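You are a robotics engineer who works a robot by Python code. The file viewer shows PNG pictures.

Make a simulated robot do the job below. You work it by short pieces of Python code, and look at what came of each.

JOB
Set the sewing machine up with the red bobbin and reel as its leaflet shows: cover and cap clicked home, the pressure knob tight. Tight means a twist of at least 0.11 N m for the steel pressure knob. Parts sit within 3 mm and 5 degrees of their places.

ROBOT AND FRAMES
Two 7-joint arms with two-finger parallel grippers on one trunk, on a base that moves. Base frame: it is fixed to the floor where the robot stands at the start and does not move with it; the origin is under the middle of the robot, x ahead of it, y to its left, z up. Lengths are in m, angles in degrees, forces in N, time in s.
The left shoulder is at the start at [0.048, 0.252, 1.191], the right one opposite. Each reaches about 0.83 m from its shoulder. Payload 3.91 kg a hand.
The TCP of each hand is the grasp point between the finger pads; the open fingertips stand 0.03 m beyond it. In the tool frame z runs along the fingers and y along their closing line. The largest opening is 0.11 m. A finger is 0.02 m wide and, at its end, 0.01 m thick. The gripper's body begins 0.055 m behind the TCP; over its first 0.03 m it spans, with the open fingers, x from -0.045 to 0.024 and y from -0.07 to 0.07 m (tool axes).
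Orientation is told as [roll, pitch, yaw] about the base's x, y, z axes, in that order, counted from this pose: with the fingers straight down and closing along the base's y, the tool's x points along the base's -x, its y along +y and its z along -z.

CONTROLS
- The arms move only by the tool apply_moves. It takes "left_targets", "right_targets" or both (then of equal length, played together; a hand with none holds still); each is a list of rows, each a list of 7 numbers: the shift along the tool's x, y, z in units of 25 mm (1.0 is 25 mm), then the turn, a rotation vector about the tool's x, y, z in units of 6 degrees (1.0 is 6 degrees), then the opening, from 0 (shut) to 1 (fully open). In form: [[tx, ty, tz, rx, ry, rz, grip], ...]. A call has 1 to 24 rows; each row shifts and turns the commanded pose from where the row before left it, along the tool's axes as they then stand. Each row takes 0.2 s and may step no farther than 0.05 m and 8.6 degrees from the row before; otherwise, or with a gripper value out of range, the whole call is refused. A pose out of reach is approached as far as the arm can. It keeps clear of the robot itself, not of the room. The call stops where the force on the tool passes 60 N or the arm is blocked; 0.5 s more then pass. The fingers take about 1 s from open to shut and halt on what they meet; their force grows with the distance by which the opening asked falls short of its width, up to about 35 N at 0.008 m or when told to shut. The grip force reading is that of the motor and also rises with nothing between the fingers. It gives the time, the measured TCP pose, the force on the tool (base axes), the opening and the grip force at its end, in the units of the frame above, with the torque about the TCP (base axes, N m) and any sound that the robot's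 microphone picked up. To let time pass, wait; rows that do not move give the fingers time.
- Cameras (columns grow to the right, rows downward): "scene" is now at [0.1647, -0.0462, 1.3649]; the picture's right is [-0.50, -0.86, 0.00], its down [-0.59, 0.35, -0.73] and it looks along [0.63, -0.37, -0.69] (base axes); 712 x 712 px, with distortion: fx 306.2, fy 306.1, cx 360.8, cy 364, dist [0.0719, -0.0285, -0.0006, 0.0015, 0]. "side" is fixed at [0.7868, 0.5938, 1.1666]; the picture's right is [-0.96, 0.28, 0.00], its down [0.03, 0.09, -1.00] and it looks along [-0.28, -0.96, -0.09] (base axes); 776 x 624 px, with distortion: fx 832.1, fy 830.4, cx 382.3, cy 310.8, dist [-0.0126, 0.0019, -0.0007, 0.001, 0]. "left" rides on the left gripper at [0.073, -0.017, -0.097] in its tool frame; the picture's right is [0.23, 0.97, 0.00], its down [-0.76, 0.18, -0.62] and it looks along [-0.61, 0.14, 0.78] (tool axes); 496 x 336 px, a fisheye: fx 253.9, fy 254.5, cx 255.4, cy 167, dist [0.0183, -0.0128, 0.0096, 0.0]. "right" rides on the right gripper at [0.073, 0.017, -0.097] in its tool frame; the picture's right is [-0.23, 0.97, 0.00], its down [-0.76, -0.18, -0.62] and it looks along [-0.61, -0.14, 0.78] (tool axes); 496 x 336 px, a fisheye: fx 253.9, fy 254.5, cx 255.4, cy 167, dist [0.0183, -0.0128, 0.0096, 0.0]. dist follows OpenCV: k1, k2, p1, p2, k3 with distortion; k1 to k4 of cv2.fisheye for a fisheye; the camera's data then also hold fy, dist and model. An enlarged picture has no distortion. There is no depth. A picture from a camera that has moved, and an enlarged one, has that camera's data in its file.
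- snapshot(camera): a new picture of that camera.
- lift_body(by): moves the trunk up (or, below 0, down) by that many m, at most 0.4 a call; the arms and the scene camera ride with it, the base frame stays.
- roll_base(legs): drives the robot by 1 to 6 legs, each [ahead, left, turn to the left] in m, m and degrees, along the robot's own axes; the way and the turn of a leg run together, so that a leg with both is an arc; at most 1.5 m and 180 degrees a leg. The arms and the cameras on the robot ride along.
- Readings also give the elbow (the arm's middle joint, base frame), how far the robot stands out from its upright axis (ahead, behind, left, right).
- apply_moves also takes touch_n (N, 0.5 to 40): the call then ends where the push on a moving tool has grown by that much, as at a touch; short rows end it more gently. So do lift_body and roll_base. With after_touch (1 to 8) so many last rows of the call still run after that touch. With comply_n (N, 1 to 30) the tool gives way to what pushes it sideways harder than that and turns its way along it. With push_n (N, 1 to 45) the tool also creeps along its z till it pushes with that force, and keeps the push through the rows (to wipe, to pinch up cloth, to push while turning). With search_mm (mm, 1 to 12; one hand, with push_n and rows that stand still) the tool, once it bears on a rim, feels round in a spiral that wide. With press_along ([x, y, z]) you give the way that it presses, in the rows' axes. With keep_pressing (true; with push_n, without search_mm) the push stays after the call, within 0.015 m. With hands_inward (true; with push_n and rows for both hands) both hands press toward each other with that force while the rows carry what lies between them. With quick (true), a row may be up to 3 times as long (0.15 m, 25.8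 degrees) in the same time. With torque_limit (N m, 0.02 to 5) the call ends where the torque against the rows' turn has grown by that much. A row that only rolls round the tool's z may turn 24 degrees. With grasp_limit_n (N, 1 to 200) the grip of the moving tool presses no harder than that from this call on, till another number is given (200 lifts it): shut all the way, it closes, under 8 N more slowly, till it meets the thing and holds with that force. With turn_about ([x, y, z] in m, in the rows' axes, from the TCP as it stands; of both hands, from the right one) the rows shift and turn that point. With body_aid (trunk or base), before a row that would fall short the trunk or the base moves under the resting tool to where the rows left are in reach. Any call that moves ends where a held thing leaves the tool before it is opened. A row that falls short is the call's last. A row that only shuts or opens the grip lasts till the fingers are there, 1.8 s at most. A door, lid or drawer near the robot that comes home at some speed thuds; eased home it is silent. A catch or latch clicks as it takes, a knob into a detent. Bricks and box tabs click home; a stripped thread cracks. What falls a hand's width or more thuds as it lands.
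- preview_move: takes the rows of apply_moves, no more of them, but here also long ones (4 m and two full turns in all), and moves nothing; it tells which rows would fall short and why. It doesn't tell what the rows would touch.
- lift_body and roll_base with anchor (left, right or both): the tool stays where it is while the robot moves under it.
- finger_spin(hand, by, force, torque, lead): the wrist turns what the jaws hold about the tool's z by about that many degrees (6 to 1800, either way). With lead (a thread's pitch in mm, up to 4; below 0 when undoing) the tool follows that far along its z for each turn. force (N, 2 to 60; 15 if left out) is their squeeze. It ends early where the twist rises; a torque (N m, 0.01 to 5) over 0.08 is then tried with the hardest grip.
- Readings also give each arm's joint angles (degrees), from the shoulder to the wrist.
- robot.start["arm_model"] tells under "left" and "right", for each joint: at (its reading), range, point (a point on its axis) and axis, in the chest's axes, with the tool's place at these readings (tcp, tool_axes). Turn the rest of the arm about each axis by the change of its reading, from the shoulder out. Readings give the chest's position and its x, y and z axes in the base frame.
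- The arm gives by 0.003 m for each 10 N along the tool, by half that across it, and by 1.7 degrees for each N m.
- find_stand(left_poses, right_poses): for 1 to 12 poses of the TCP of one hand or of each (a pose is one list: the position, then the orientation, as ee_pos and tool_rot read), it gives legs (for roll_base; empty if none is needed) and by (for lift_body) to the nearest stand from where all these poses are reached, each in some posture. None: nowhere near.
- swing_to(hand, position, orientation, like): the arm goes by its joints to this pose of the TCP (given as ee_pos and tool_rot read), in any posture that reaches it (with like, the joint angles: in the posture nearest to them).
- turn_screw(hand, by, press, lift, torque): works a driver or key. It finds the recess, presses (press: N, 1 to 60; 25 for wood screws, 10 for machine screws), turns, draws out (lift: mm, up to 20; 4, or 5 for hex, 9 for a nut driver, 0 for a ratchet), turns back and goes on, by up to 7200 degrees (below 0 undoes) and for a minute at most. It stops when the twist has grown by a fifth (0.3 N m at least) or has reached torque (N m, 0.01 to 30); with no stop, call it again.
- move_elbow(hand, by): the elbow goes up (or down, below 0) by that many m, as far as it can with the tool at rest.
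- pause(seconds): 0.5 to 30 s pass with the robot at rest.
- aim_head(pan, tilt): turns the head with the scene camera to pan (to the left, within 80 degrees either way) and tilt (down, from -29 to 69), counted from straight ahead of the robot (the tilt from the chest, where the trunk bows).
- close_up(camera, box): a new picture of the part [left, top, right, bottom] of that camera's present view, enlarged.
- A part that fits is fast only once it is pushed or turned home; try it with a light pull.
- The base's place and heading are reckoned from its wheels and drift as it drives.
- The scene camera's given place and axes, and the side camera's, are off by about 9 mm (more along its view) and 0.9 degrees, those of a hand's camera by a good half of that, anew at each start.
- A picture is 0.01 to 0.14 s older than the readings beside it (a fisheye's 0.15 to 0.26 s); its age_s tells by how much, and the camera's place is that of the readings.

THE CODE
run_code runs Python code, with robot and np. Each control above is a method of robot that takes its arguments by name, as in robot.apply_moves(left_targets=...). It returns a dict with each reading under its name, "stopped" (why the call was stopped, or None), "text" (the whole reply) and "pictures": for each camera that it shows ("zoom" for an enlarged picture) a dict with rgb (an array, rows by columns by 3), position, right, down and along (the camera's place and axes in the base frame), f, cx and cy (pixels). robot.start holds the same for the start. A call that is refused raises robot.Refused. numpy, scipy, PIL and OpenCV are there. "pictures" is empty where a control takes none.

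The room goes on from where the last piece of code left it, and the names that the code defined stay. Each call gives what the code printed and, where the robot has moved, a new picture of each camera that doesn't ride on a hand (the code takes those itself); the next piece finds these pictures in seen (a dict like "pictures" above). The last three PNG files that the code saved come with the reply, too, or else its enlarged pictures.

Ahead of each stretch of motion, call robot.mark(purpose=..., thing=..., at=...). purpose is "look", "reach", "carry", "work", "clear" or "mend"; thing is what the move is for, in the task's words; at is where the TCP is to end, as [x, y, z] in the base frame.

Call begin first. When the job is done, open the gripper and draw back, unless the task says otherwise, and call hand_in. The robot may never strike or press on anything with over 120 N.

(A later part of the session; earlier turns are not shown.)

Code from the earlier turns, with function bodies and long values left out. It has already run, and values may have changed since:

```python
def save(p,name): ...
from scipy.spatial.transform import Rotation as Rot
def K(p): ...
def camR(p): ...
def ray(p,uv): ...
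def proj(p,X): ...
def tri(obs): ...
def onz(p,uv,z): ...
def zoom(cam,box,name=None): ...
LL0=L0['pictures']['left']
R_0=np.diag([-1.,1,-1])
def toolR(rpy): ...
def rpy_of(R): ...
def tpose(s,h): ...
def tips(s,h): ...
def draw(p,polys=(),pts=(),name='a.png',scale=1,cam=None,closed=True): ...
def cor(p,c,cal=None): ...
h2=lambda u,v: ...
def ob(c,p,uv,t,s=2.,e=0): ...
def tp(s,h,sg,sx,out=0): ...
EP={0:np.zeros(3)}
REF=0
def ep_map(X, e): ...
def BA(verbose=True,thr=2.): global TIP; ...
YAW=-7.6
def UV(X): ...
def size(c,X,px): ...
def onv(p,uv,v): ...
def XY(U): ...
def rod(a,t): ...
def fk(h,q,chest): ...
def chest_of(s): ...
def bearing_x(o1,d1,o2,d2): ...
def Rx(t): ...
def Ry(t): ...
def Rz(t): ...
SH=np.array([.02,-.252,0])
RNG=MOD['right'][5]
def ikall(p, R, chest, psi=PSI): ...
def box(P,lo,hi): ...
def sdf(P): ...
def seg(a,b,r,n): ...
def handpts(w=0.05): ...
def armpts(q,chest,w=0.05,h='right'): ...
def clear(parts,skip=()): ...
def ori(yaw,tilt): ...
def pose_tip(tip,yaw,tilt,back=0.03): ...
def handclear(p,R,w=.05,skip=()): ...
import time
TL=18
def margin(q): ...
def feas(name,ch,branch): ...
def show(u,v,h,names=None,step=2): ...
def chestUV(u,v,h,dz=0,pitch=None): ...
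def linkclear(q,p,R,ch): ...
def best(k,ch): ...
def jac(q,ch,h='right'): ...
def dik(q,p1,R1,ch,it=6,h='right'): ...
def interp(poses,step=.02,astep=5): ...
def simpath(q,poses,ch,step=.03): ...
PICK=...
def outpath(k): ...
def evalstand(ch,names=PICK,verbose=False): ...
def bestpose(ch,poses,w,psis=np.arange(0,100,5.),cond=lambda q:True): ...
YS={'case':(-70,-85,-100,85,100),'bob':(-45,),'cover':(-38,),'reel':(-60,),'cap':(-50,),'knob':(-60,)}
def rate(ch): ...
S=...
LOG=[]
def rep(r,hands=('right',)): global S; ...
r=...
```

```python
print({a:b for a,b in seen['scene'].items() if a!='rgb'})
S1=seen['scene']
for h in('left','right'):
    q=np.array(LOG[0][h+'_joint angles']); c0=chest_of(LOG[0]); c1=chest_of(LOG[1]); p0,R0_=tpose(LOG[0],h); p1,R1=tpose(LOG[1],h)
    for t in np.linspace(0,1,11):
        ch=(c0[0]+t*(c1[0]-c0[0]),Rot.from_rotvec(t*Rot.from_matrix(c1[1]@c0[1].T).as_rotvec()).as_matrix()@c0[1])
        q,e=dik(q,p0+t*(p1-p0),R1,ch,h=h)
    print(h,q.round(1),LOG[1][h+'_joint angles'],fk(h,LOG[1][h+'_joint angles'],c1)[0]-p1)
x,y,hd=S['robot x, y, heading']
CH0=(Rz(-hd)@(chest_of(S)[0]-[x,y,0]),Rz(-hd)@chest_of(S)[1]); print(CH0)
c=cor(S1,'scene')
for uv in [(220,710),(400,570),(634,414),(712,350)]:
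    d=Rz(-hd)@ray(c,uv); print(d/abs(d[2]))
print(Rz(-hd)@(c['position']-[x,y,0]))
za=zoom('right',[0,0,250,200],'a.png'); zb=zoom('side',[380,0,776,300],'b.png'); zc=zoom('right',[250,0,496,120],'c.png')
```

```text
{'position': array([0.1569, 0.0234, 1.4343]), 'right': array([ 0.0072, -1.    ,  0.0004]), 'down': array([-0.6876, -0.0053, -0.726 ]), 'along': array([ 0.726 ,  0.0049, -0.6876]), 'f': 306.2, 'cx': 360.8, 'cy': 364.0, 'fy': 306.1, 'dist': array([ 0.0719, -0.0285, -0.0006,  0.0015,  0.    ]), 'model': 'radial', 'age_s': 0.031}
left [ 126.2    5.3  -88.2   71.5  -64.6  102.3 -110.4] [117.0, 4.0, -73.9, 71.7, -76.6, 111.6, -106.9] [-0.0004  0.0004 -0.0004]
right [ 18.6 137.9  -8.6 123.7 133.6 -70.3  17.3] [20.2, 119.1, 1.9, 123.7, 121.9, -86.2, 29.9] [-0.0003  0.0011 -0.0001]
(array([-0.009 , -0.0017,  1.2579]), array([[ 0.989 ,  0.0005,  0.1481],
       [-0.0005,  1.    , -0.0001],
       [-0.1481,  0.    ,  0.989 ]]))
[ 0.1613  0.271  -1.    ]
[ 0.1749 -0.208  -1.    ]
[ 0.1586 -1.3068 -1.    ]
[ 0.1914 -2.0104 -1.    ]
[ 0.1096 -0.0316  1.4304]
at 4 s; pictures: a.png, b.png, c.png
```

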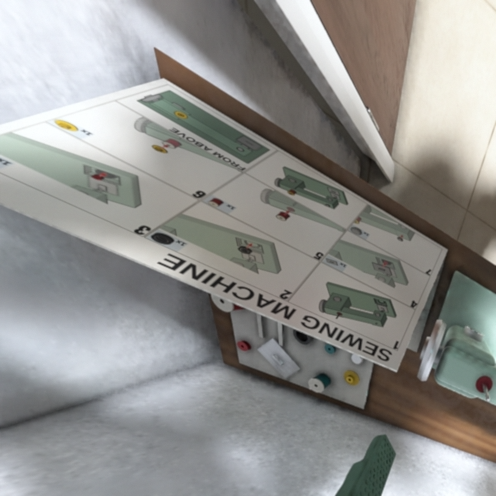

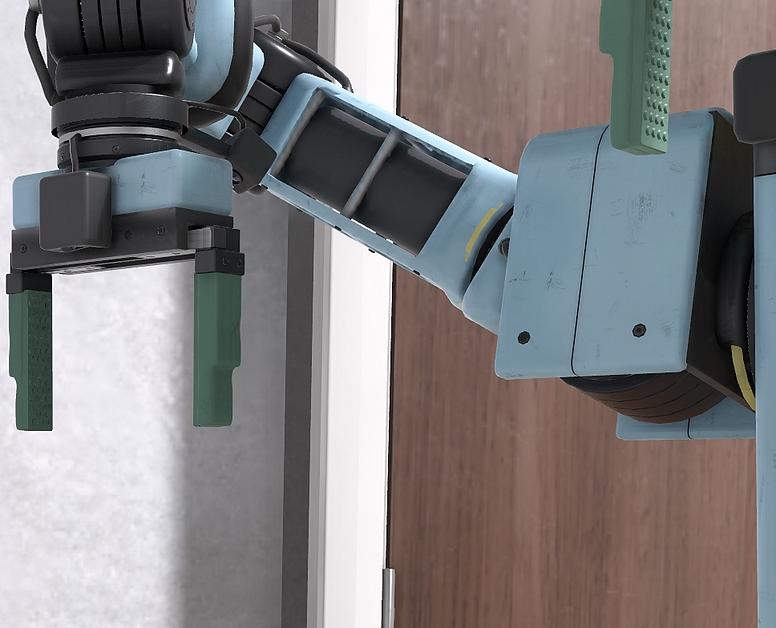

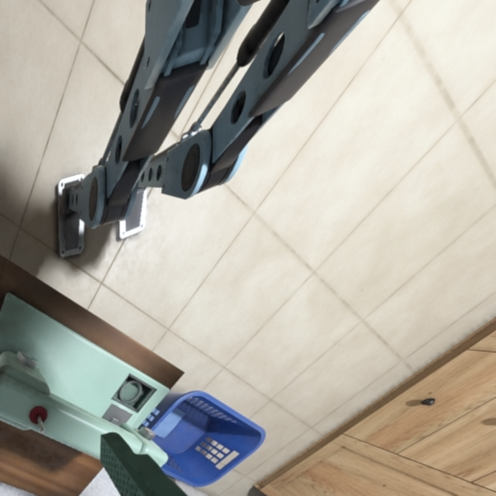

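```python
MID=RNG.mean(1)
def settle(q,p,R,ch,rest=MID,n=25,mx=4,h='right'):
    q=np.array(q,float)
    for _ in range(n):
        J=jac(q,ch,h)[2]; nv=np.linalg.svd(J)[2][-1]; s=np.clip(.4*nv@(rest-q),-mx*2,mx*2)
        if abs(s)<.3: break
        q2,e=dik(q+s*nv,p,R,ch,2,h)
        if margin(q2)<1.5 and margin(q2)<margin(q): break
        q=q2
    return q
def psi_of(q,ch,h='right'):
    p,R,J,A=fk(h,q,ch); w=J[5]-J[1]; w/=np.linalg.norm(w); e=np.array([0,0,1.]); e-=w*w[2]; e/=np.linalg.norm(e); E=J[3]-J[1]
    return np.degrees(np.arctan2(E@np.cross(w,e),E@e))
def eqs(ch,p,R,psis,cond,rest=MID):
    q,ps=ikall(p,R,ch,np.array(psis,float)); out=[]
    for qq in q:
        if not cond(qq): continue
        e=settle(qq,p,R,ch,rest)
        if not any(np.abs(e-o[1]).max()<10 for o in out): out.append((round(linkclear(e[None],p,R,ch)[0],3),e.round(),round(psi_of(e,ch))))
    return out
PICK['case']=(PICK['case'][0],-90,TL)
t0=time.time()
for h in (45,55,65):
  for su,sv in ((.31,-.29),(.35,-.29),(.35,-.24)):
        ch=chestUV(0,0,h); Sx=ch[0]+ch[1]@SH; u,v=su-Sx[0],sv-Sx[1]; ch=chestUV(u,v,h); print('STAND',h,su,sv,round(u,3),round(v,3))
        for k in PICK:
            print('  ',k,*[(float(a),b.astype(int).tolist(),c) for a,b,c in eqs(ch,*pose_tip(*PICK[k]),[0,15],lambda q:q[1]>92 and q[2]<0)])
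        print('   well',*[(float(a),b.astype(int).tolist(),c) for a,b,c in eqs(ch,*pose_tip([.468,.129,.803],0,TL),[60],lambda q:q[1]<85 and q[2]<0)])
print(time.time()-t0)
```

```text
STAND 45 0.31 -0.29 0.123 -0.118
   case (0.035, [9, 96, -58, 103, 69, -49, 159], 41) (0.036, [-3, 97, -48, 103, -111, 48, -20], 39)
   bob (0.055, [9, 99, -72, 83, 81, -18, 96], 21) (0.059, [-11, 100, -57, 83, -96, 14, -82], 15)
   cover (0.053, [11, 98, -67, 91, 64, -26, 106], 30) (0.056, [-5, 99, -54, 91, -116, 23, -70], 26)
   reel (0.031, [41, 107, -105, 90, 128, -24, 60], 21) (0.033, [28, 106, -96, 90, -41, 21, -127], 15)
   cap (0.068, [-52, 100, 7, 94, 93, -36, 104], 43) (0.066, [-51, 112, -5, 94, -72, 24, -81], 26)
   knob (0.053, [-56, 132, -21, 107, -62, -1, -65], -1) (0.036, [8, 92, -49, 107, 74, -43, 128], 52) (0.036, [4, 93, -45, 107, -106, 42, -52], 52)
   well (0.072, [20, -15, -25, 91, -27, -101, 66], -170) (0.042, [85, 10, -116, 91, -119, 75, -43], 78)
STAND 45 0.35 -0.29 0.163 -0.118
   case (0.059, [-64, 137, -29, 111, 6, -9, -99], -22) (0.046, [-2, 99, -53, 111, -118, 45, -10], 33)
   bob (0.061, [17, 101, -84, 91, 60, -17, 117], 17) (0.069, [3, 102, -73, 91, -123, 14, -57], 13)
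   cover (0.064, [17, 100, -77, 99, 50, -25, 122], 26) (0.067, [3, 101, -65, 99, -132, 23, -53], 22)
   reel (0.028, [44, 110, -111, 97, 121, -19, 66], 18) (0.036, [33, 109, -104, 97, -48, 15, -123], 13)
   cap (0.067, [7, 91, -47, 103, 78, -43, 112], 53) (0.064, [-39, 102, -10, 103, -96, 32, -65], 39) (0.067, [5, 91, -44, 103, -102, 43, -68], 53)
   knob (0.057, [-59, 138, -24, 115, -45, -12, -77], -10) (0.045, [9, 95, -54, 115, 66, -40, 139], 47) (0.046, [2, 95, -48, 115, -114, 39, -41], 46)
   well (0.07, [17, -17, -29, 92, -29, -102, 69], -168) (0.038, [86, 6, -119, 92, -118, 76, -36], 77)
STAND 45 0.35 -0.24 0.163 -0.068
   case (0.046, [-3, 102, -60, 107, -116, 35, -13], 22)
   bob (0.066, [9, 101, -83, 84, 80, -7, 99], 8) (0.069, [-6, 101, -73, 84, -102, 4, -75], 3)
   cover (0.063, [20, 101, -85, 93, 53, -17, 117], 19) (0.066, [7, 102, -75, 93, -130, 15, -57], 16)
   reel (0.027, [69, 115, -127, 89, 118, -29, 57], 28) (0.034, [50, 110, -119, 89, -39, 21, -137], 15)
   cap (0.067, [9, 96, -57, 101, 86, -34, 104], 42) (0.067, [-3, 98, -46, 101, -93, 32, -75], 39)
   knob (0.057, [-55, 129, -29, 113, -51, -10, -81], -9) (0.045, [12, 100, -65, 113, 69, -31, 133], 36) (0.047, [0, 101, -54, 113, -111, 28, -45], 33)
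   well (0.069, [11, -10, -32, 103, -25, -105, 70], -172) (0.03, [83, 13, -117, 103, -125, 80, -33], 82)
STAND 55 0.31 -0.29 0.096 -0.153
   case (0.043, [11, 101, -70, 103, 73, -39, 165], 27) (0.046, [-6, 102, -57, 103, -106, 35, -13], 21)
   bob (0.066, [6, 101, -84, 83, 89, -7, 100], 4) (0.069, [-14, 101, -69, 83, -83, 2, -83], -2)
   cover (0.063, [16, 101, -83, 91, 62, -17, 119], 17) (0.065, [2, 102, -72, 91, -121, 14, -55], 12)
   reel (0.021, [70, 117, -129, 90, 117, -28, 67], 28) (0.034, [52, 111, -122, 90, -40, 20, -128], 14)
   cap (0.068, [10, 96, -56, 94, 94, -35, 104], 41) (0.067, [-2, 97, -47, 94, -84, 33, -76], 39)
   knob (0.053, [-49, 123, -29, 107, -61, -1, -65], -1) (0.045, [11, 99, -62, 107, 79, -31, 133], 37) (0.046, [-3, 101, -51, 107, -100, 27, -46], 33)
   well (0.07, [23, -11, -18, 91, -23, -102, 68], -174) (0.036, [82, 21, -110, 91, -121, 77, -44], 81)
STAND 55 0.35 -0.29 0.136 -0.153
   case (0.059, [-64, 130, -35, 111, -14, -9, -77], -26) (0.053, [-2, 103, -64, 111, -117, 35, -1], 19)
   bob (0.071, [38, 104, -111, 91, 54, -12, 128], 10) (0.073, [27, 103, -104, 91, -132, 10, -42], 6)
   cover (0.071, [30, 103, -98, 99, 44, -20, 135], 17) (0.073, [17, 103, -88, 99, -141, 18, -37], 13)
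   reel (0.016, [67, 120, -130, 97, 113, -22, 71], 23) (0.036, [54, 115, -126, 97, -50, 16, -122], 14)
   cap (0.064, [10, 99, -61, 103, 85, -30, 116], 37) (0.063, [-4, 100, -49, 103, -93, 27, -64], 33)
   knob (0.057, [-55, 129, -30, 115, -45, -11, -78], -10) (0.052, [14, 100, -68, 115, 66, -30, 147], 34) (0.053, [2, 101, -59, 115, -115, 27, -31], 31)
   well (0.068, [20, -13, -22, 92, -26, -103, 72], -172) (0.035, [83, 16, -113, 92, -120, 78, -38], 80)
STAND 55 0.35 -0.24 0.136 -0.103
   case (0.052, [0, 105, -74, 107, -117, 26, -4], 10)
   bob (0.07, [38, 102, -118, 84, 74, -3, 109], 2) (0.071, [35, 102, -117, 84, -110, 2, -66], 1)
   cover (0.067, [44, 105, -114, 93, 48, -14, 126], 14) (0.07, [32, 104, -106, 93, -140, 12, -43], 10)
   reel (0.009, [96, 136, -132, 89, 94, -47, 65], 54) (0.032, [69, 120, -136, 89, -49, 24, -131], 20)
   cap (0.064, [11, 102, -69, 101, 95, -23, 104], 27) (0.063, [-6, 104, -56, 101, -80, 18, -77], 21)
   knob (0.057, [-47, 120, -38, 113, -50, -9, -82], -9) (0.051, [17, 104, -79, 113, 68, -21, 141], 25) (0.052, [5, 105, -69, 113, -114, 18, -35], 21)
   well (0.059, [14, -6, -25, 103, -21, -107, 73], -177) (0.027, [79, 24, -111, 103, -127, 83, -34], 85)
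STAND 65 0.31 -0.29 0.076 -0.192
   case (0.048, [12, 104, -82, 103, 76, -28, 170], 13) (0.05, [-8, 105, -67, 103, -102, 23, -7], 7)
   bob (0.069, [31, 101, -116, 83, 105, -1, 90], -4) (0.07, [30, 101, -116, 83, -72, 1, -93], -4)
   cover (0.067, [36, 104, -110, 91, 55, -12, 131], 9) (0.069, [25, 103, -102, 91, -131, 10, -41], 5)
   reel (-0.015, [96, 139, -132, 90, 92, -47, 75], 54) (0.032, [70, 121, -137, 90, -49, 23, -122], 19)
   cap (0.066, [13, 101, -71, 94, 108, -24, 99], 26) (0.065, [-2, 102, -60, 94, -66, 20, -84], 22)
   knob (0.053, [-38, 115, -42, 107, -61, -1, -66], -1) (0.05, [13, 104, -74, 107, 82, -20, 137], 24) (0.051, [-4, 105, -62, 107, -97, 15, -41], 18)
   well (0.069, [25, -5, -11, 91, -20, -103, 71], -178) (0.027, [78, 31, -104, 91, -123, 79, -45], 85)
STAND 65 0.35 -0.29 0.116 -0.192
   case (0.059, [-62, 123, -40, 111, -29, -10, -60], -29) (0.056, [2, 105, -78, 111, -119, 26, 8], 8)
   bob (0.015, [90, 126, -140, 91, 63, -31, 98], 39) (0.073, [58, 109, -135, 91, -130, 11, -45], 7)
   cover (0.069, [62, 110, -129, 99, 46, -21, 131], 19) (0.074, [41, 106, -117, 99, -147, 16, -29], 9)
   reel (-0.015, [87, 138, -136, 97, 95, -37, 78], 42) (0.032, [68, 125, -139, 97, -55, 17, -117], 16)
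   cap (0.062, [10, 103, -72, 103, 93, -19, 116], 23) (0.061, [-9, 105, -58, 103, -81, 13, -66], 16)
   knob (0.057, [-47, 120, -39, 115, -44, -11, -79], -10) (0.054, [22, 104, -84, 115, 63, -22, 156], 24) (0.054, [11, 104, -75, 115, -120, 19, -20], 21)
   well (0.062, [23, -8, -15, 92, -22, -104, 75], -176) (0.033, [79, 27, -107, 92, -122, 80, -39], 84)
STAND 65 0.35 -0.24 0.116 -0.142
   case (0.056, [9, 105, -91, 107, -122, 19, 7], 0)
   bob (0.071, [63, 109, -145, 84, 69, -2, 115], 1) (-0.008, [114, 145, -130, 84, 60, -50, 67], 74) (0.071, [63, 109, -145, 84, -111, 2, -65], 1) (0.061, [76, 116, -147, 84, -100, 12, -86], 15)
   cover (0.044, [91, 126, -140, 93, 60, -31, 95], 40) (0.069, [62, 111, -135, 93, -136, 13, -48], 11)
   reel (0.012, [94, 144, -134, 89, 96, -44, 65], 50) (0.029, [79, 131, -143, 89, -56, 26, -126], 24)
   cap (0.062, [14, 104, -83, 101, 108, -13, 98], 14) (0.062, [3, 105, -75, 101, -63, 10, -88], 10)
   knob (0.057, [-34, 113, -53, 113, -51, -10, -81], -9) (0.053, [30, 106, -98, 113, 64, -15, 150], 17) (0.053, [21, 106, -91, 113, -120, 13, -25], 14)
   well (0.041, [16, -1, -18, 103, -17, -108, 78], 178) (0.025, [74, 34, -103, 103, -128, 85, -36], 89)
1.1734178066253662
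at 4 s; pictures: none, as the robot has not moved
```

```python
def chUV(s):
    c=chest_of(s); return UV(c[0]),Rz(-YAW)@c[1]
def swingcheck(q0,q1,ch,w=.11,h='right',n=25,show=False):
    q0=np.array(q0,float);q1=np.array(q1,float); P=[];C=[]
    for t in np.linspace(0,1,n):
        q=q0+t*(q1-q0); p,R,_,_=fk(h,q,ch); P.append(p); C.append(clear(armpts(q,ch,w,h)))
        if show: print(round(t,2),p.round(3),R[:,2].round(2),C[-1])
    P=np.array(P); d=P[-1]-P[0]; s=np.clip((P-P[0])@d/(d@d+1e-9),0,1); dev=np.linalg.norm(P-P[0]-s[:,None]*d,axis=1).max()
    return min(C),round(dev,3),round(min(P[0,2],P[-1,2])-P[:,2].min(),3)
h=50; ch=chestUV(0,0,h); Sx=ch[0]+ch[1]@SH; u,v=.33-Sx[0],-.285-Sx[1]; STAND=(u,v,h); ch=chestUV(*STAND); print(STAND)
q0=np.array(S['right_joint angles']); print(clear(armpts(q0,ch,.11)),fk('right',q0,ch)[2][3])
for tip,yw in [([.66,-.4,1.10],-90),([.62,-.4,1.12],-90),([.58,-.3,1.10],-90),([.60,-.2,1.08],-90),([.67,-.4,1.0],-90),([.64,-.3,1.08],-120)]:
    for c,q,ps in eqs(ch,*pose_tip(tip,yw,TL),[30,60],lambda q:q[1]>92 and q[5]>0):
        print(tip,q,ps,c,swingcheck(q0,q,ch),'before walk',swingcheck(q0,q,chUV(S)))
```

```text
(np.float64(0.128833856517666), np.float64(-0.13011353193940722), 50)
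(0.1135, 'elbow', 'side') [ 0.55   -0.4745  1.4204]
[0.66, -0.4, 1.1] [ 22. 145. -51. 127. -66.  57. -42.] 33 0.128 ((-0.0334, 'hand', 'back'), np.float64(0.183), np.float64(0.006)) before walk ((0.0544, 'hand', 'leaflet'), np.float64(0.183), np.float64(0.006))
[0.62, -0.4, 1.12] [ 41. 143. -52. 135. -72.  72. -36.] 49 0.071 ((-0.0116, 'hand', 'back'), np.float64(0.177), np.float64(0.004)) before walk ((0.0472, 'elbow', 'frame'), np.float64(0.177), np.float64(0.004))
[0.58, -0.3, 1.1] [ 30. 130. -30. 143. -71.  77. -10.] 55 0.095 ((0.0162, 'hand', 'back'), np.float64(0.179), np.float64(0.002)) before walk ((0.0643, 'hand', 'leaflet'), np.float64(0.179), np.float64(0.002))
[0.6, -0.2, 1.08] [ -5. 144.  -6. 133. -58.  59.  -7.] 33 0.178 ((0.0078, 'hand', 'back'), np.float64(0.202), np.float64(0.001)) before walk ((0.0272, 'hand', 'pin'), np.float64(0.202), np.float64(0.001))
[0.67, -0.4, 1.0] [  5. 136. -52. 126. -78.  42. -30.] 23 0.119 ((-0.0457, 'hand', 'back'), np.float64(0.188), np.float64(0.004)) before walk ((0.0039, 'hand', 'wheel'), np.float64(0.188), np.float64(0.004))
[0.64, -0.3, 1.08] [ 10. 138. -31. 125. -56.  64.  -3.] 36 0.117 ((-0.0217, 'hand', 'back'), np.float64(0.189), np.float64(0.002)) before walk ((0.0275, 'hand', 'leaflet'), np.float64(0.189), np.float64(0.002))
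at 4 s; pictures: none, as the robot has not moved
```

```python
def W2(pose): return XY(pose[0]),Rz(YAW)@pose[1]      # shelf frame -> base frame
def U2(pose): return UV(pose[0]),Rz(-YAW)@pose[1]
def restand(pose,chA,chB):   # same pose relative to chest
    M=chB[1]@chA[1].T; return chB[0]+M@(pose[0]-chA[0]),M@pose[1]
chF=chestUV(*STAND); chN=chUV(S)
for tip in [[.63,-.35,1.12],[.64,-.36,1.11],[.62,-.33,1.12]]:
    P=pose_tip(tip,-90,TL); q,ps=ikall(*P,chF,np.array([40.,50,60,70]))
    for qq,pp in zip(q,ps):
        if qq[5]>0 and qq[1]>92: print(tip,pp,qq.round(),swingcheck(q0,qq,chN),clear(armpts(qq,chF,.11)))
ql=np.array(S['left_joint angles']); start=fk('left',ql,chF)[:2]
for tcp,yw,rl in [([.39,.34,.87],15,-20),([.39,.34,.87],25,-25),([.41,.33,.88],20,-25),([.37,.34,.88],25,-15)]:
    R=Rz(yw)@Rx(rl)@Ry(-10)@R_0; p=np.array(tcp); q=ql.copy()
    for pp,RR in interp([start,(p,R)]): q,e=dik(q,pp,RR,chF,h='left')
    q2=settle(q,p,R,chF,h='left')
    cam=dict(LL0); cam['position']=p+R@[.073,-.017,-.097]; cam['right']=R@[.23,.97,0]; cam['down']=R@[-.76,.18,-.62]; cam['along']=R@[-.61,.14,.78]
    print(q.round(),round(e,4),q2.round(),cam['position'],proj(cam,np.array([[.468,.129,.81],[.5416,.131,1.0]])).round().tolist(),clear(armpts(q2,chF,.11,'left')))
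```

```text
[0.63, -0.35, 1.12] 40.0 [ 26. 144. -40. 133. -65.  66. -32.] ((0.0645, 'hand', 'leaflet'), np.float64(0.178), np.float64(0.006)) (0.0725, 'hand', 'leaflet')
[0.63, -0.35, 1.12] 50.0 [ 34. 137. -40. 133. -70.  75. -28.] ((0.0576, 'elbow', 'frame'), np.float64(0.184), np.float64(0.005)) (0.0725, 'hand', 'leaflet')
[0.63, -0.35, 1.12] 60.0 [ 42. 130. -42. 133. -74.  84. -25.] ((0.0293, 'elbow', 'frame'), np.float64(0.191), np.float64(0.004)) (0.0612, 'elbow', 'side')
[0.63, -0.35, 1.12] 70.0 [ 52. 124. -45. 133. -77.  93. -23.] ((0.0095, 'elbow', 'frame'), np.float64(0.198), np.float64(0.003)) (0.0406, 'elbow', 'side')
[0.64, -0.36, 1.11] 40.0 [ 26. 142. -43. 132. -67.  65. -33.] ((0.0563, 'hand', 'leaflet'), np.float64(0.179), np.float64(0.005)) (0.0648, 'hand', 'leaflet')
[0.64, -0.36, 1.11] 50.0 [ 34. 136. -43. 132. -72.  74. -29.] ((0.0544, 'elbow', 'frame'), np.float64(0.184), np.float64(0.004)) (0.0648, 'hand', 'leaflet')
[0.64, -0.36, 1.11] 60.0 [ 43. 130. -45. 132. -76.  83. -27.] ((0.0263, 'elbow', 'frame'), np.float64(0.19), np.float64(0.003)) (0.0582, 'elbow', 'side')
[0.64, -0.36, 1.11] 70.0 [ 54. 124. -49. 132. -79.  92. -25.] ((0.0063, 'elbow', 'frame'), np.float64(0.197), np.float64(0.002)) (0.0375, 'elbow', 'side')
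[0.62, -0.33, 1.12] 40.0 [ 24. 144. -36. 135. -64.  66. -28.] ((0.0643, 'hand', 'leaflet'), np.float64(0.177), np.float64(0.005)) (0.072, 'hand', 'leaflet')
[0.62, -0.33, 1.12] 50.0 [ 31. 136. -36. 135. -68.  75. -24.] ((0.0649, 'elbow', 'frame'), np.float64(0.184), np.float64(0.004)) (0.072, 'hand', 'leaflet')
[0.62, -0.33, 1.12] 60.0 [ 39. 129. -37. 135. -72.  84. -21.] ((0.0381, 'elbow', 'frame'), np.float64(0.191), np.float64(0.004)) (0.0694, 'elbow', 'side')
[0.62, -0.33, 1.12] 70.0 [ 49. 122. -40. 135. -75.  93. -18.] ((0.0208, 'elbow', 'frame'), np.float64(0.198), np.float64(0.003)) (0.0494, 'elbow', 'side')
[  74.   27.  -82.   77.  -94.   68. -167.] 0.0301 [  77.   27.  -87.   77.  -91.   65. -166.] [0.3011 0.329  0.9537] [[77.0, 48.0], [-44.0, 207.0]] (0.1235, 'hand', 'arm')
[  70.   25.  -79.   67.  -90.   63. -169.] 0.0 [  72.   26.  -83.   67.  -87.   61. -169.] [0.3013 0.3203 0.9523] [[91.0, 8.0], [-59.0, 152.0]] (0.1415, 'hand', 'arm')
[  71.   24.  -79.   68.  -90.   66. -168.] 0.0491 [  74.   24.  -84.   70.  -87.   63. -168.] [0.3199 0.3181 0.9623] [[107.0, 11.0], [-44.0, 161.0]] (0.1117, 'hand', 'arm')
[  74.   29.  -85.   78.  -99.   64. -157.] 0.0 [  77.   29.  -90.   78.  -96.   61. -157.] [0.2875 0.3071 0.9644] [[59.0, 31.0], [-70.0, 196.0]] (0.1537, 'hand', 'arm')
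at 4 s; pictures: none, as the robot has not moved
```

```python
def rows_from(start,poses,grips):
    p0,R0_=start; rows=[]
    for (p,R),g in zip(poses,np.broadcast_to(grips,len(poses))):
        rows.append([*(R0_.T@(p-p0)/.025),*(np.degrees(Rot.from_matrix(R0_.T@R).as_rotvec())/6),float(g)]); p0,R0_=p,R
    return [[float(x) for x in r] for r in rows]
def flow(poses,step=.03,astep=6.5,smooth=0):
    D=[poses[0]]+interp(poses,step/10,astep/10)
    if smooth:
        P=np.array([d[0] for d in D])
        for _ in range(smooth): P[1:-1]=(P[:-2]+2*P[1:-1]+P[2:])/4
        D=[(a,d[1]) for a,d in zip(P,D)]
    L=(len(D)-1)/10; n=int(np.ceil(L+(1 if L>2 else 0)-1e-9))
    w=np.ones(n)
    if L>2: w[0]=w[-1]=.5
    return [D[int(round(i))] for i in np.cumsum(w)/w.sum()*(len(D)-1)]
GRIP={'left':1.,'right':1.}
def move(poses,h='right',w=None,step=.03,astep=6.5,smooth=0,hold=0,preview=False,**kw):
    s0=tpose(S,h); P=flow([s0]+[W2(p) for p in poses],step,astep,smooth); P+=[P[-1]]*hold
    g=GRIP[h] if w is None else w/.11
    rows=rows_from(s0,P,g)
    if preview: return len(rows),robot.preview_move(**{h+'_targets':rows})['text']
    GRIP[h]=g
    r=rep(robot.apply_moves(**{h+'_targets':rows},**kw),(h,)); state(h); return r
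def state(h='right'):
    p,R=U2(tpose(S,h)); q=np.array(S[h+'_joint angles']); ch=chUV(S); A=armpts(q,ch,S[h+'_grip_width'],h)
    print('   uv tcp',p,'tip',p+.03*R[:,2],'rpy',rpy_of(R).round(1),'psi',round(psi_of(q,ch,h),1),clear(A,('hand',)),clear({'hand':A['hand']}))
PL=restand((np.array([.36,.33,.88]),Rz(25)@Rx(-20)@R_0),chF,chN)
n,txt=move([PL],'left',step=.04,preview=True); print(PL[0],n,txt)
if txt.startswith('every'):
    robot.mark(purpose='clear',thing='sewing machine',at=XY(PL[0]).tolist())
    move([PL],'left',step=.04)
    q=ql.copy()
    for pp,RR in interp([fk('left',ql,chN)[:2],PL]): q,e=dik(q,pp,RR,chN,h='left')
    print('minnorm',q.round(),psi_of(q,chN,'left'),'mid',settle(q,*PL,chN,h='left').round())
```

```text
[0.3642 0.4232 0.88  ] 13 every row is in reach
t 6.6 stopped: None {"left joints allow a turn about the tool's z of": [0.0, -340.0]}
   {'ee_pos': [0.4157, 0.3723, 0.8836], 'tool_rot': [-19.8, -0.1, 5.8], 'force': [-0.8, 0.1, 0.1], 'ft_torque': [-0.02, 0.03, -0.01], 'grip_width': 0.1099, 'gripper_force': 0.0, 'joint angles': [76.6, 26.4, -87.9, 70.7, -86.5, 70.2, -164.7], 'elbow': [0.1136, 0.4868, 1.1427]}
   chest [0.0387, 0.0066, 1.2579] travel [-0.509, 0.006]
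   uv tcp [0.3628 0.424  0.8836] tip [0.3652 0.4141 0.8554] rpy [-19.8  -0.1  13.4] psi -94.7 (0.32, 'fore', 'arm') (0.2269, 'hand', 'arm')
minnorm [  73.   26.  -82.   70.  -91.   73. -165.] -99.9192131184183 mid [  76.   26.  -86.   70.  -88.   71. -165.]
at 7 s; pictures: scene, side
```

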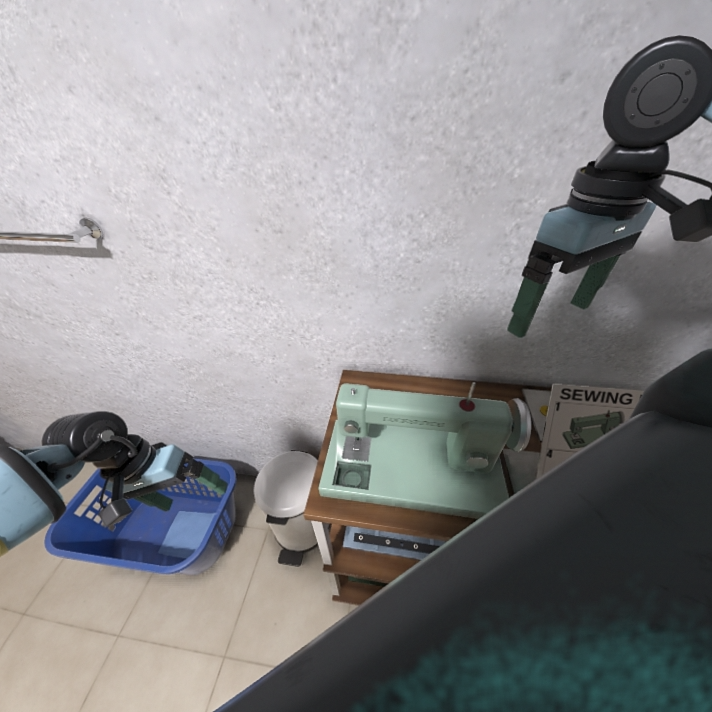

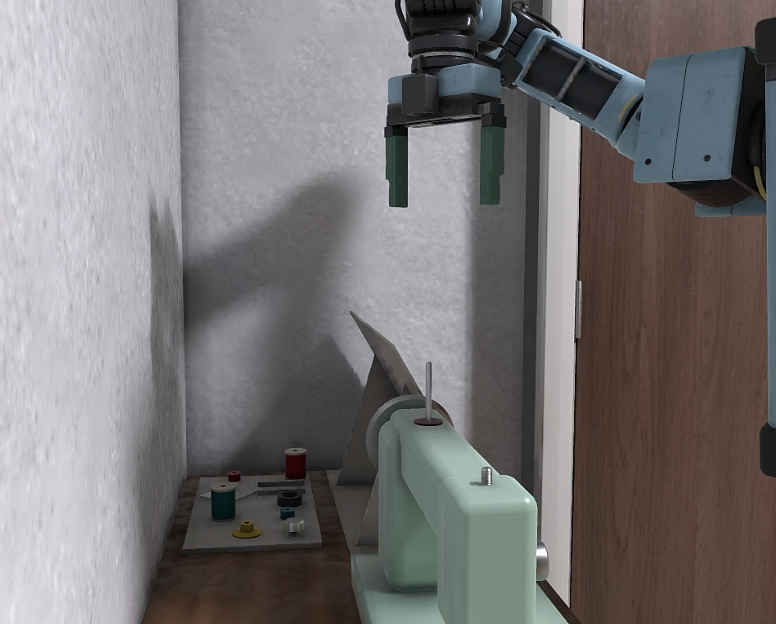

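```python
def swing(pose,like):
    p,R=W2(pose); r=rep(robot.swing_to(hand='right',position=p.tolist(),orientation=rpy_of(R).tolist(),like=[float(a) for a in like])); state(); return r
PO=restand(pose_tip([.62,-.33,1.12],-90,TL),chF,chUV(S))
robot.mark(purpose='reach',thing='bobbin case',at=[0.597,-0.539,0.825])
swing(PO,[29,138,-36,135,-67,72,-25])
x,y,hd=S['robot x, y, heading']; tgt=XY([STAND[0],STAND[1],0]); d=Rz(-hd)@(tgt-[x,y,0]); turn=STAND[2]+YAW-hd
print('leg',d,turn,Rz(-turn/2)@d)
b0=UV([x,y,0])
for t in np.linspace(0,1,6):
    ch=chestUV(b0[0]+t*(STAND[0]-b0[0]),b0[1]+t*(STAND[1]-b0[1]),hd-YAW+t*turn)
    A=armpts(np.array(S['right_joint angles']),ch,.11); print(t,clear(A),clear(A,('hand',)))
```

```text
t 12.3 stopped: None {}
   {'ee_pos': [0.4453, -0.3301, 1.1496], 'tool_rot': [0.1, -17.6, -109.5], 'force': [-0.3, 0.7, 0.0], 'ft_torque': [-0.02, -0.04, 0.02], 'grip_width': 0.11, 'gripper_force': 0.0, 'joint angles': [30.1, 137.9, -36.0, 135.2, -67.7, 73.2, -24.6], 'elbow': [0.2486, -0.4386, 1.4823]}
   chest [0.0388, 0.0085, 1.2575] travel [-0.509, 0.006]
   uv tcp [ 0.485  -0.2683  1.1496] tip [ 0.4832 -0.2772  1.121 ] rpy [   0.1  -17.6 -101.9] psi 48.1 (0.0706, 'elbow', 'frame') (0.0729, 'hand', 'leaflet')
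leg [-0.0261 -0.1706  0.    ] 11.799999999999997 [-0.0435 -0.167   0.    ]
0.0 (0.0703, 'elbow', 'frame') (0.0703, 'elbow', 'frame')
0.2 (0.0627, 'elbow', 'frame') (0.0627, 'elbow', 'frame')
0.4 (0.0663, 'elbow', 'frame') (0.0663, 'elbow', 'frame')
0.6000000000000001 (0.0797, 'elbow', 'frame') (0.0797, 'elbow', 'frame')
0.8 (0.0768, 'hand', 'leaflet') (0.1, 'elbow', 'frame')
1.0 (0.0724, 'hand', 'leaflet') (0.1022, 'elbow', 'side')
at 12 s; pictures: scene, side
```

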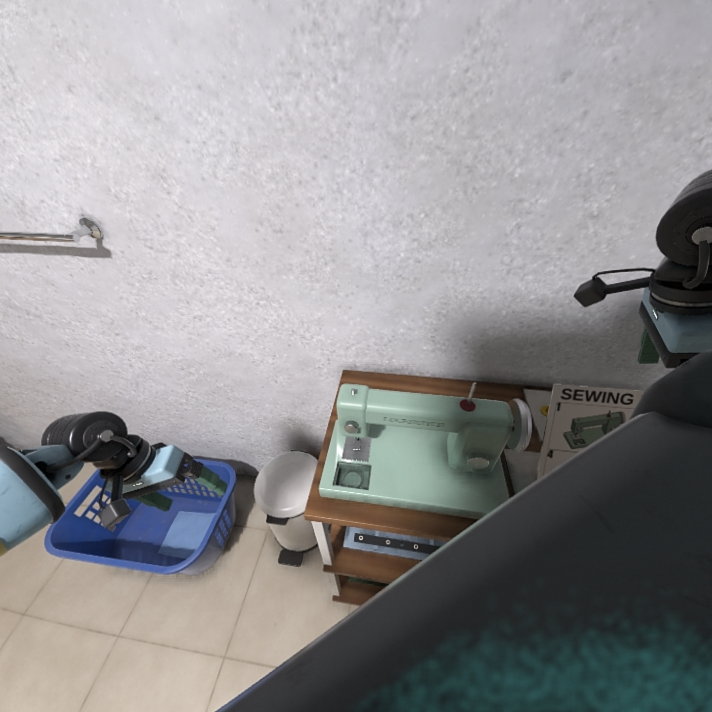

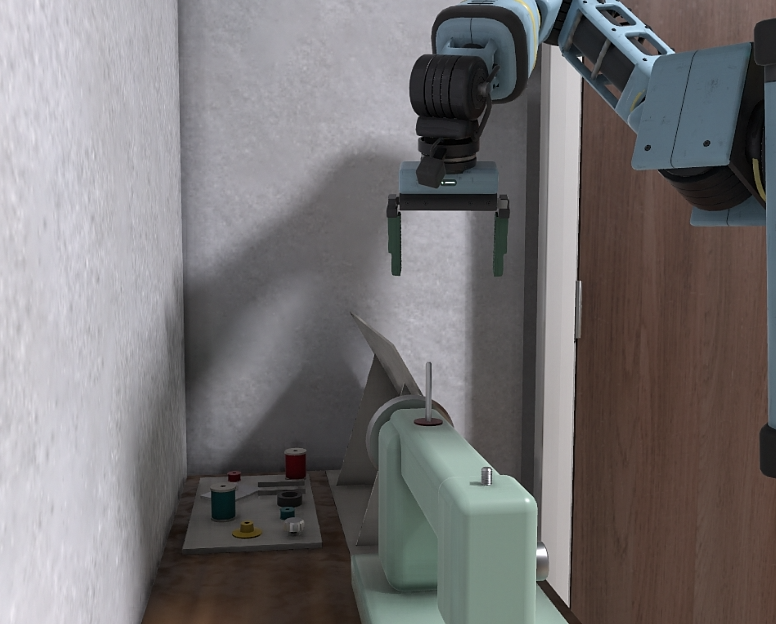

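```python
STAND=(0.095,-0.15,53)
tgt=XY([STAND[0],STAND[1],0]); d=Rz(-hd)@(tgt-[x,y,0]); turn=STAND[2]+YAW-hd; leg=Rz(-turn/2)@d
cl=[]
for t in np.linspace(0,1,11):
    ch=chestUV(b0[0]+t*(STAND[0]-b0[0]),b0[1]+t*(STAND[1]-b0[1]),hd-YAW+t*turn)
    cl.append(clear(armpts(np.array(S['right_joint angles']),ch,.11)))
print(min(cl),leg,turn,fk('left',S['left_joint angles'],ch)[0])
if min(cl)[0]>.035:
    r=rep(robot.roll_base(legs=[[float(leg[0]),float(leg[1]),float(turn)]]),('left','right')); state(); print(r['robot x, y, heading'],UV([*r['robot x, y, heading'][:2],0]),r['stands out'])
    rep(robot.aim_head(pan=-40,tilt=42),())
    zb=zoom('side',[220,0,520,290],'a.png'); za=zoom('right',[100,0,400,230],'b.png'); zc=zoom('left',[0,0,250,200],'c.png')
```

```text
(0.0598, 'elbow', 'frame') [-0.0857 -0.1556  0.    ] 14.799999999999997 [0.3004 0.3224 0.8834]
t 14.4 stopped: None {}
   {'ee_pos': [0.3329, 0.2809, 0.8833], 'tool_rot': [-19.7, -0.1, 21.1], 'force': [0.3, 1.0, 0.4], 'ft_torque': [-0.02, -0.01, -0.01], 'grip_width': 0.1099, 'gripper_force': 0.1, 'joint angles': [76.9, 26.5, -87.9, 70.9, -86.5, 70.3, -164.8], 'elbow': [0.014, 0.31, 1.1395]}
   {'ee_pos': [0.5503, -0.3873, 1.15], 'tool_rot': [0.2, -17.8, -94.1], 'force': [0.5, 0.3, 1.2], 'ft_torque': [0.0, 0.0, 0.01], 'grip_width': 0.11, 'gripper_force': 0.0, 'joint angles': [30.1, 137.9, -36.0, 135.2, -67.7, 73.2, -24.6], 'elbow': [0.3884, -0.5434, 1.4837]}
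   chest [0.0667, -0.1715, 1.2592] travel [-0.508, 0.006]
   uv tcp [ 0.5967 -0.3111  1.15  ] tip [ 0.5974 -0.3203  1.1214] rpy [  0.2 -17.8 -86.5] psi 48.0 (0.1021, 'elbow', 'side') (0.0782, 'hand', 'leaflet')
[0.0742, -0.1649, 45.9] [ 0.0954 -0.1536  0.    ] [0.583, 0.28, 0.444, 0.562]
t 15.5 stopped: None {}
   chest [0.0676, -0.1726, 1.2576] travel [-0.508, 0.006]
at 16 s; pictures: scene, side, a.png, b.png, c.png
```

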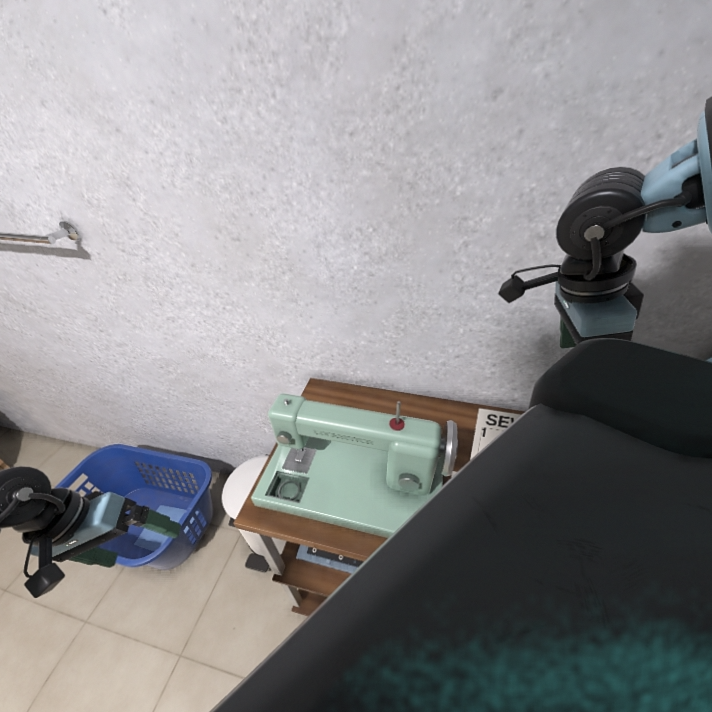

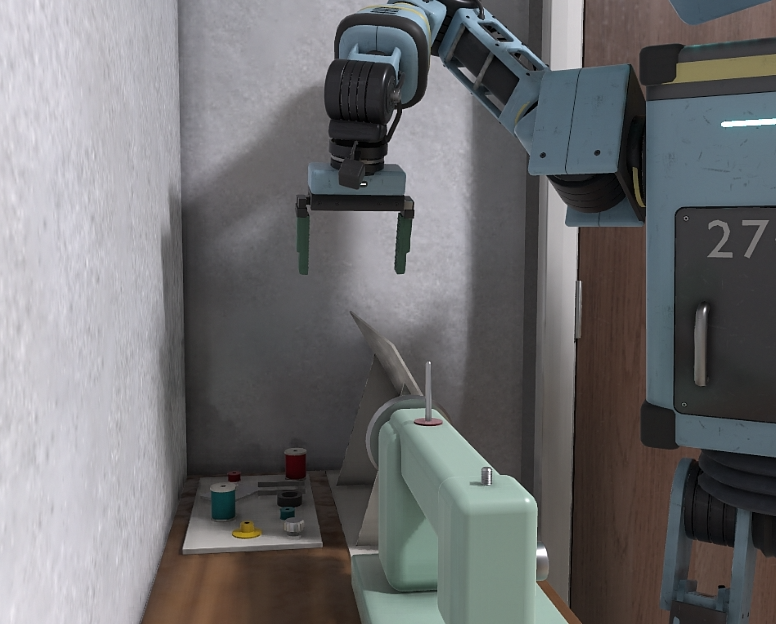

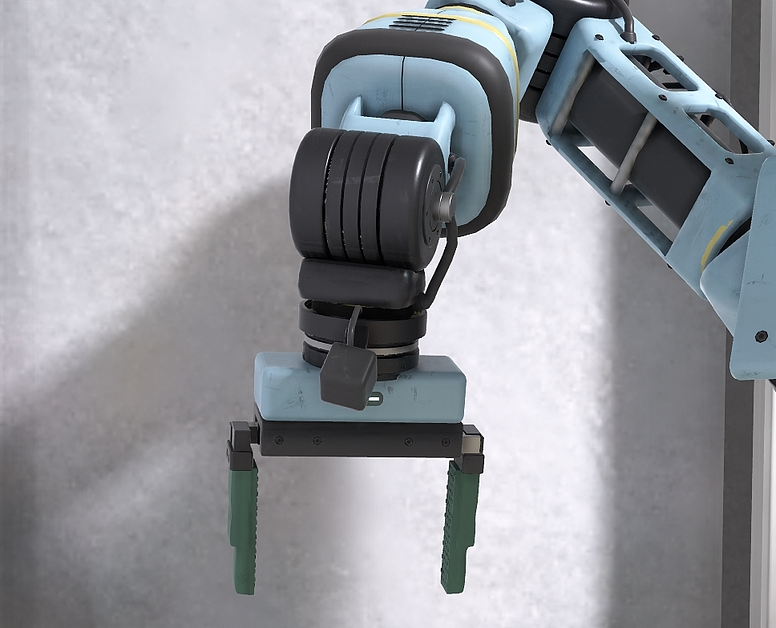

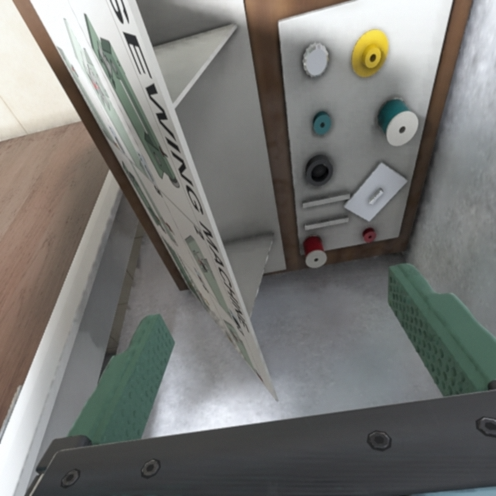

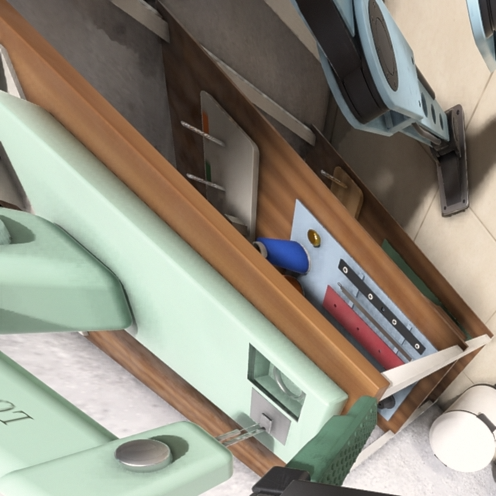

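```python
st1=S
def zoomat(cam,U,half,name=None,scale=None,polys=(),pts=()):
    p=robot.snapshot(camera=cam)['pictures'][cam]; u,v=proj(cor(p,cam),toCam(cam,XY(U))); H,W=p['rgb'].shape[:2]
    z=zoom(cam,[max(0,u-half),max(0,v-half),min(W,u+half),min(H,v+half)])
    if name: showz(cam,z,name,scale,polys,pts)
    return z
def toCam(cam,X):
    if cam!='side' or REF==0: return X
    return np.array([ep_map(x,EP[0]) for x in X]) if np.ndim(X)==2 else ep_map(X,EP[0])
def camU(p,cam):
    # corrected camera in the shelf frame
    c=cor(p,cam); M=np.eye(3); pos=c['position']
    if cam=='side' and REF!=0:
        M=Rz(-np.degrees(EP[0][2])); pos=M@(pos-[EP[0][0],EP[0][1],0])
    c['position']=UV(pos)
    for k in('right','down','along'): c[k]=UV(M@c[k])
    return c
def showz(cam,z,name,scale=None,polys=(),pts=()):
    return draw(z,polys,pts,name,scale or (2 if cam in('left','right') else 1),camU(z,cam))
m1=zoomat('right',[.70,-.40,.79],52,'a.png'); sc1=zoomat('scene',[.52,.04,.95],75,'b.png'); l1=zoomat('left',[.468,.129,.81],40,'c.png')
print(m1['f'],sc1['f'],l1['f'])
```

```text
960.5 1460.5 788.3
at 16 s; pictures: a.png, b.png, c.png
```

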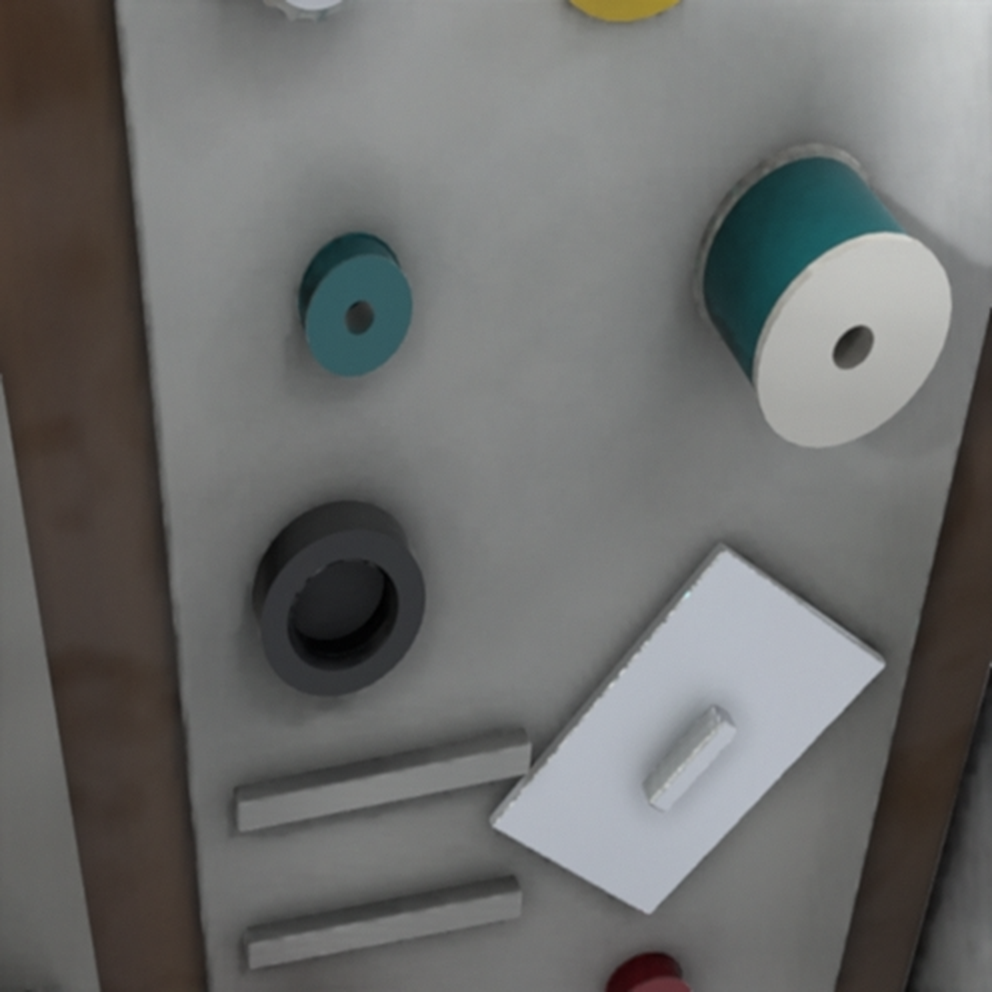

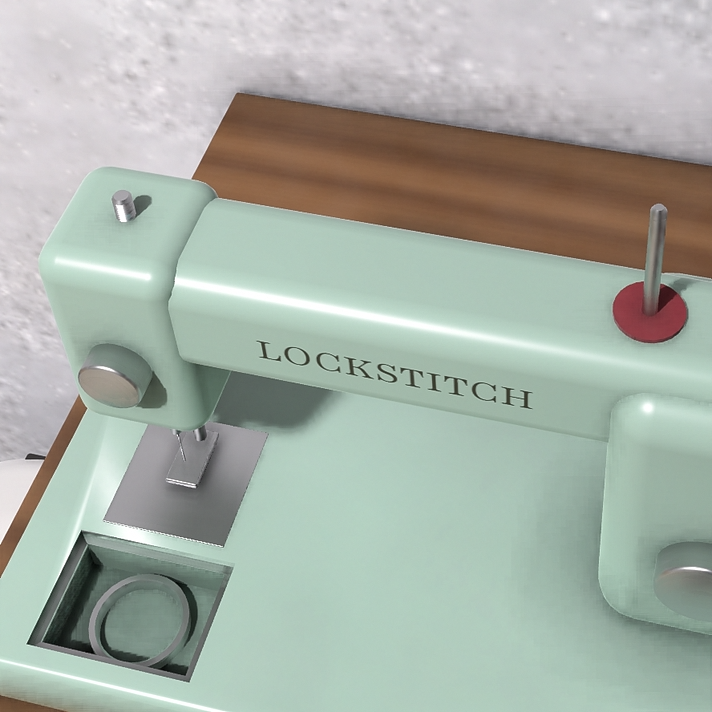

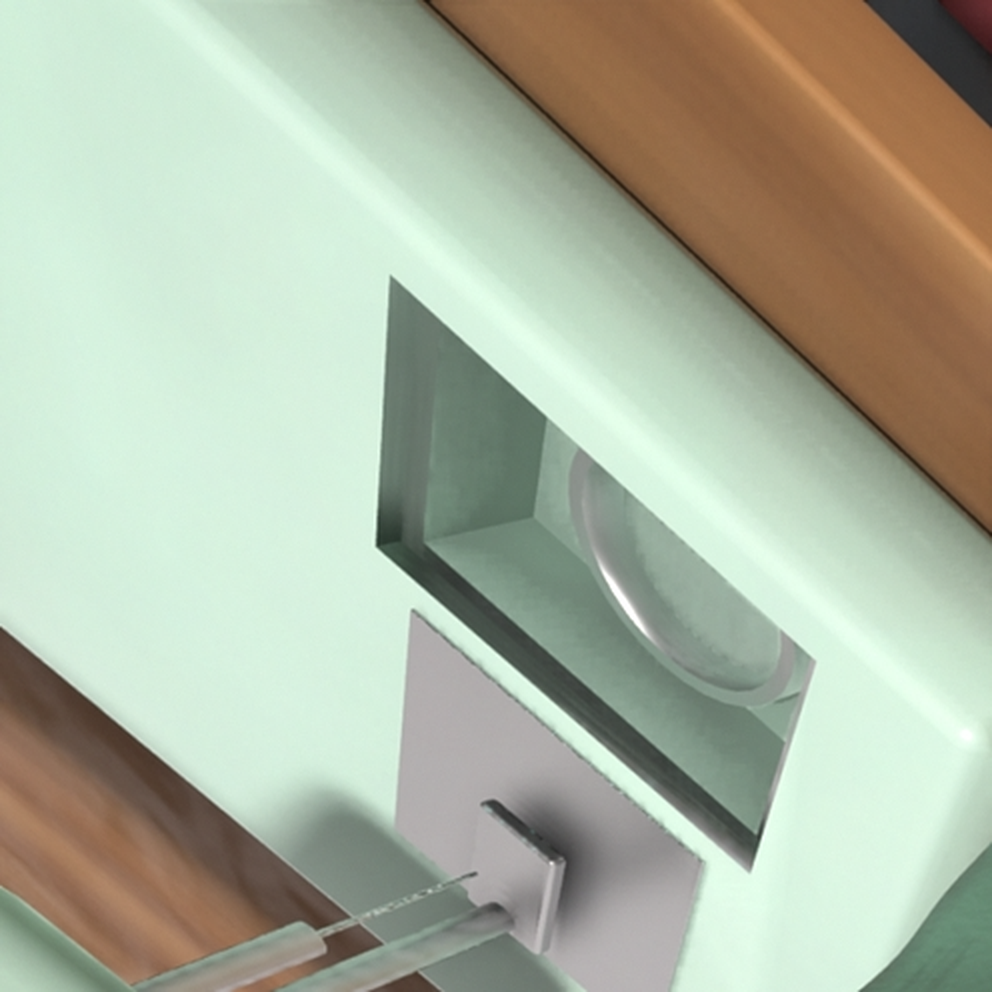

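```python
m2=zoomat('right',[.69,-.335,.80],30,'a.png'); m3=zoomat('right',[.70,-.575,.81],30,'b.png'); d1=zoom('side',[285,215,425,345],'c.png')
```

```text
at 16 s; pictures: a.png, b.png, c.png
```

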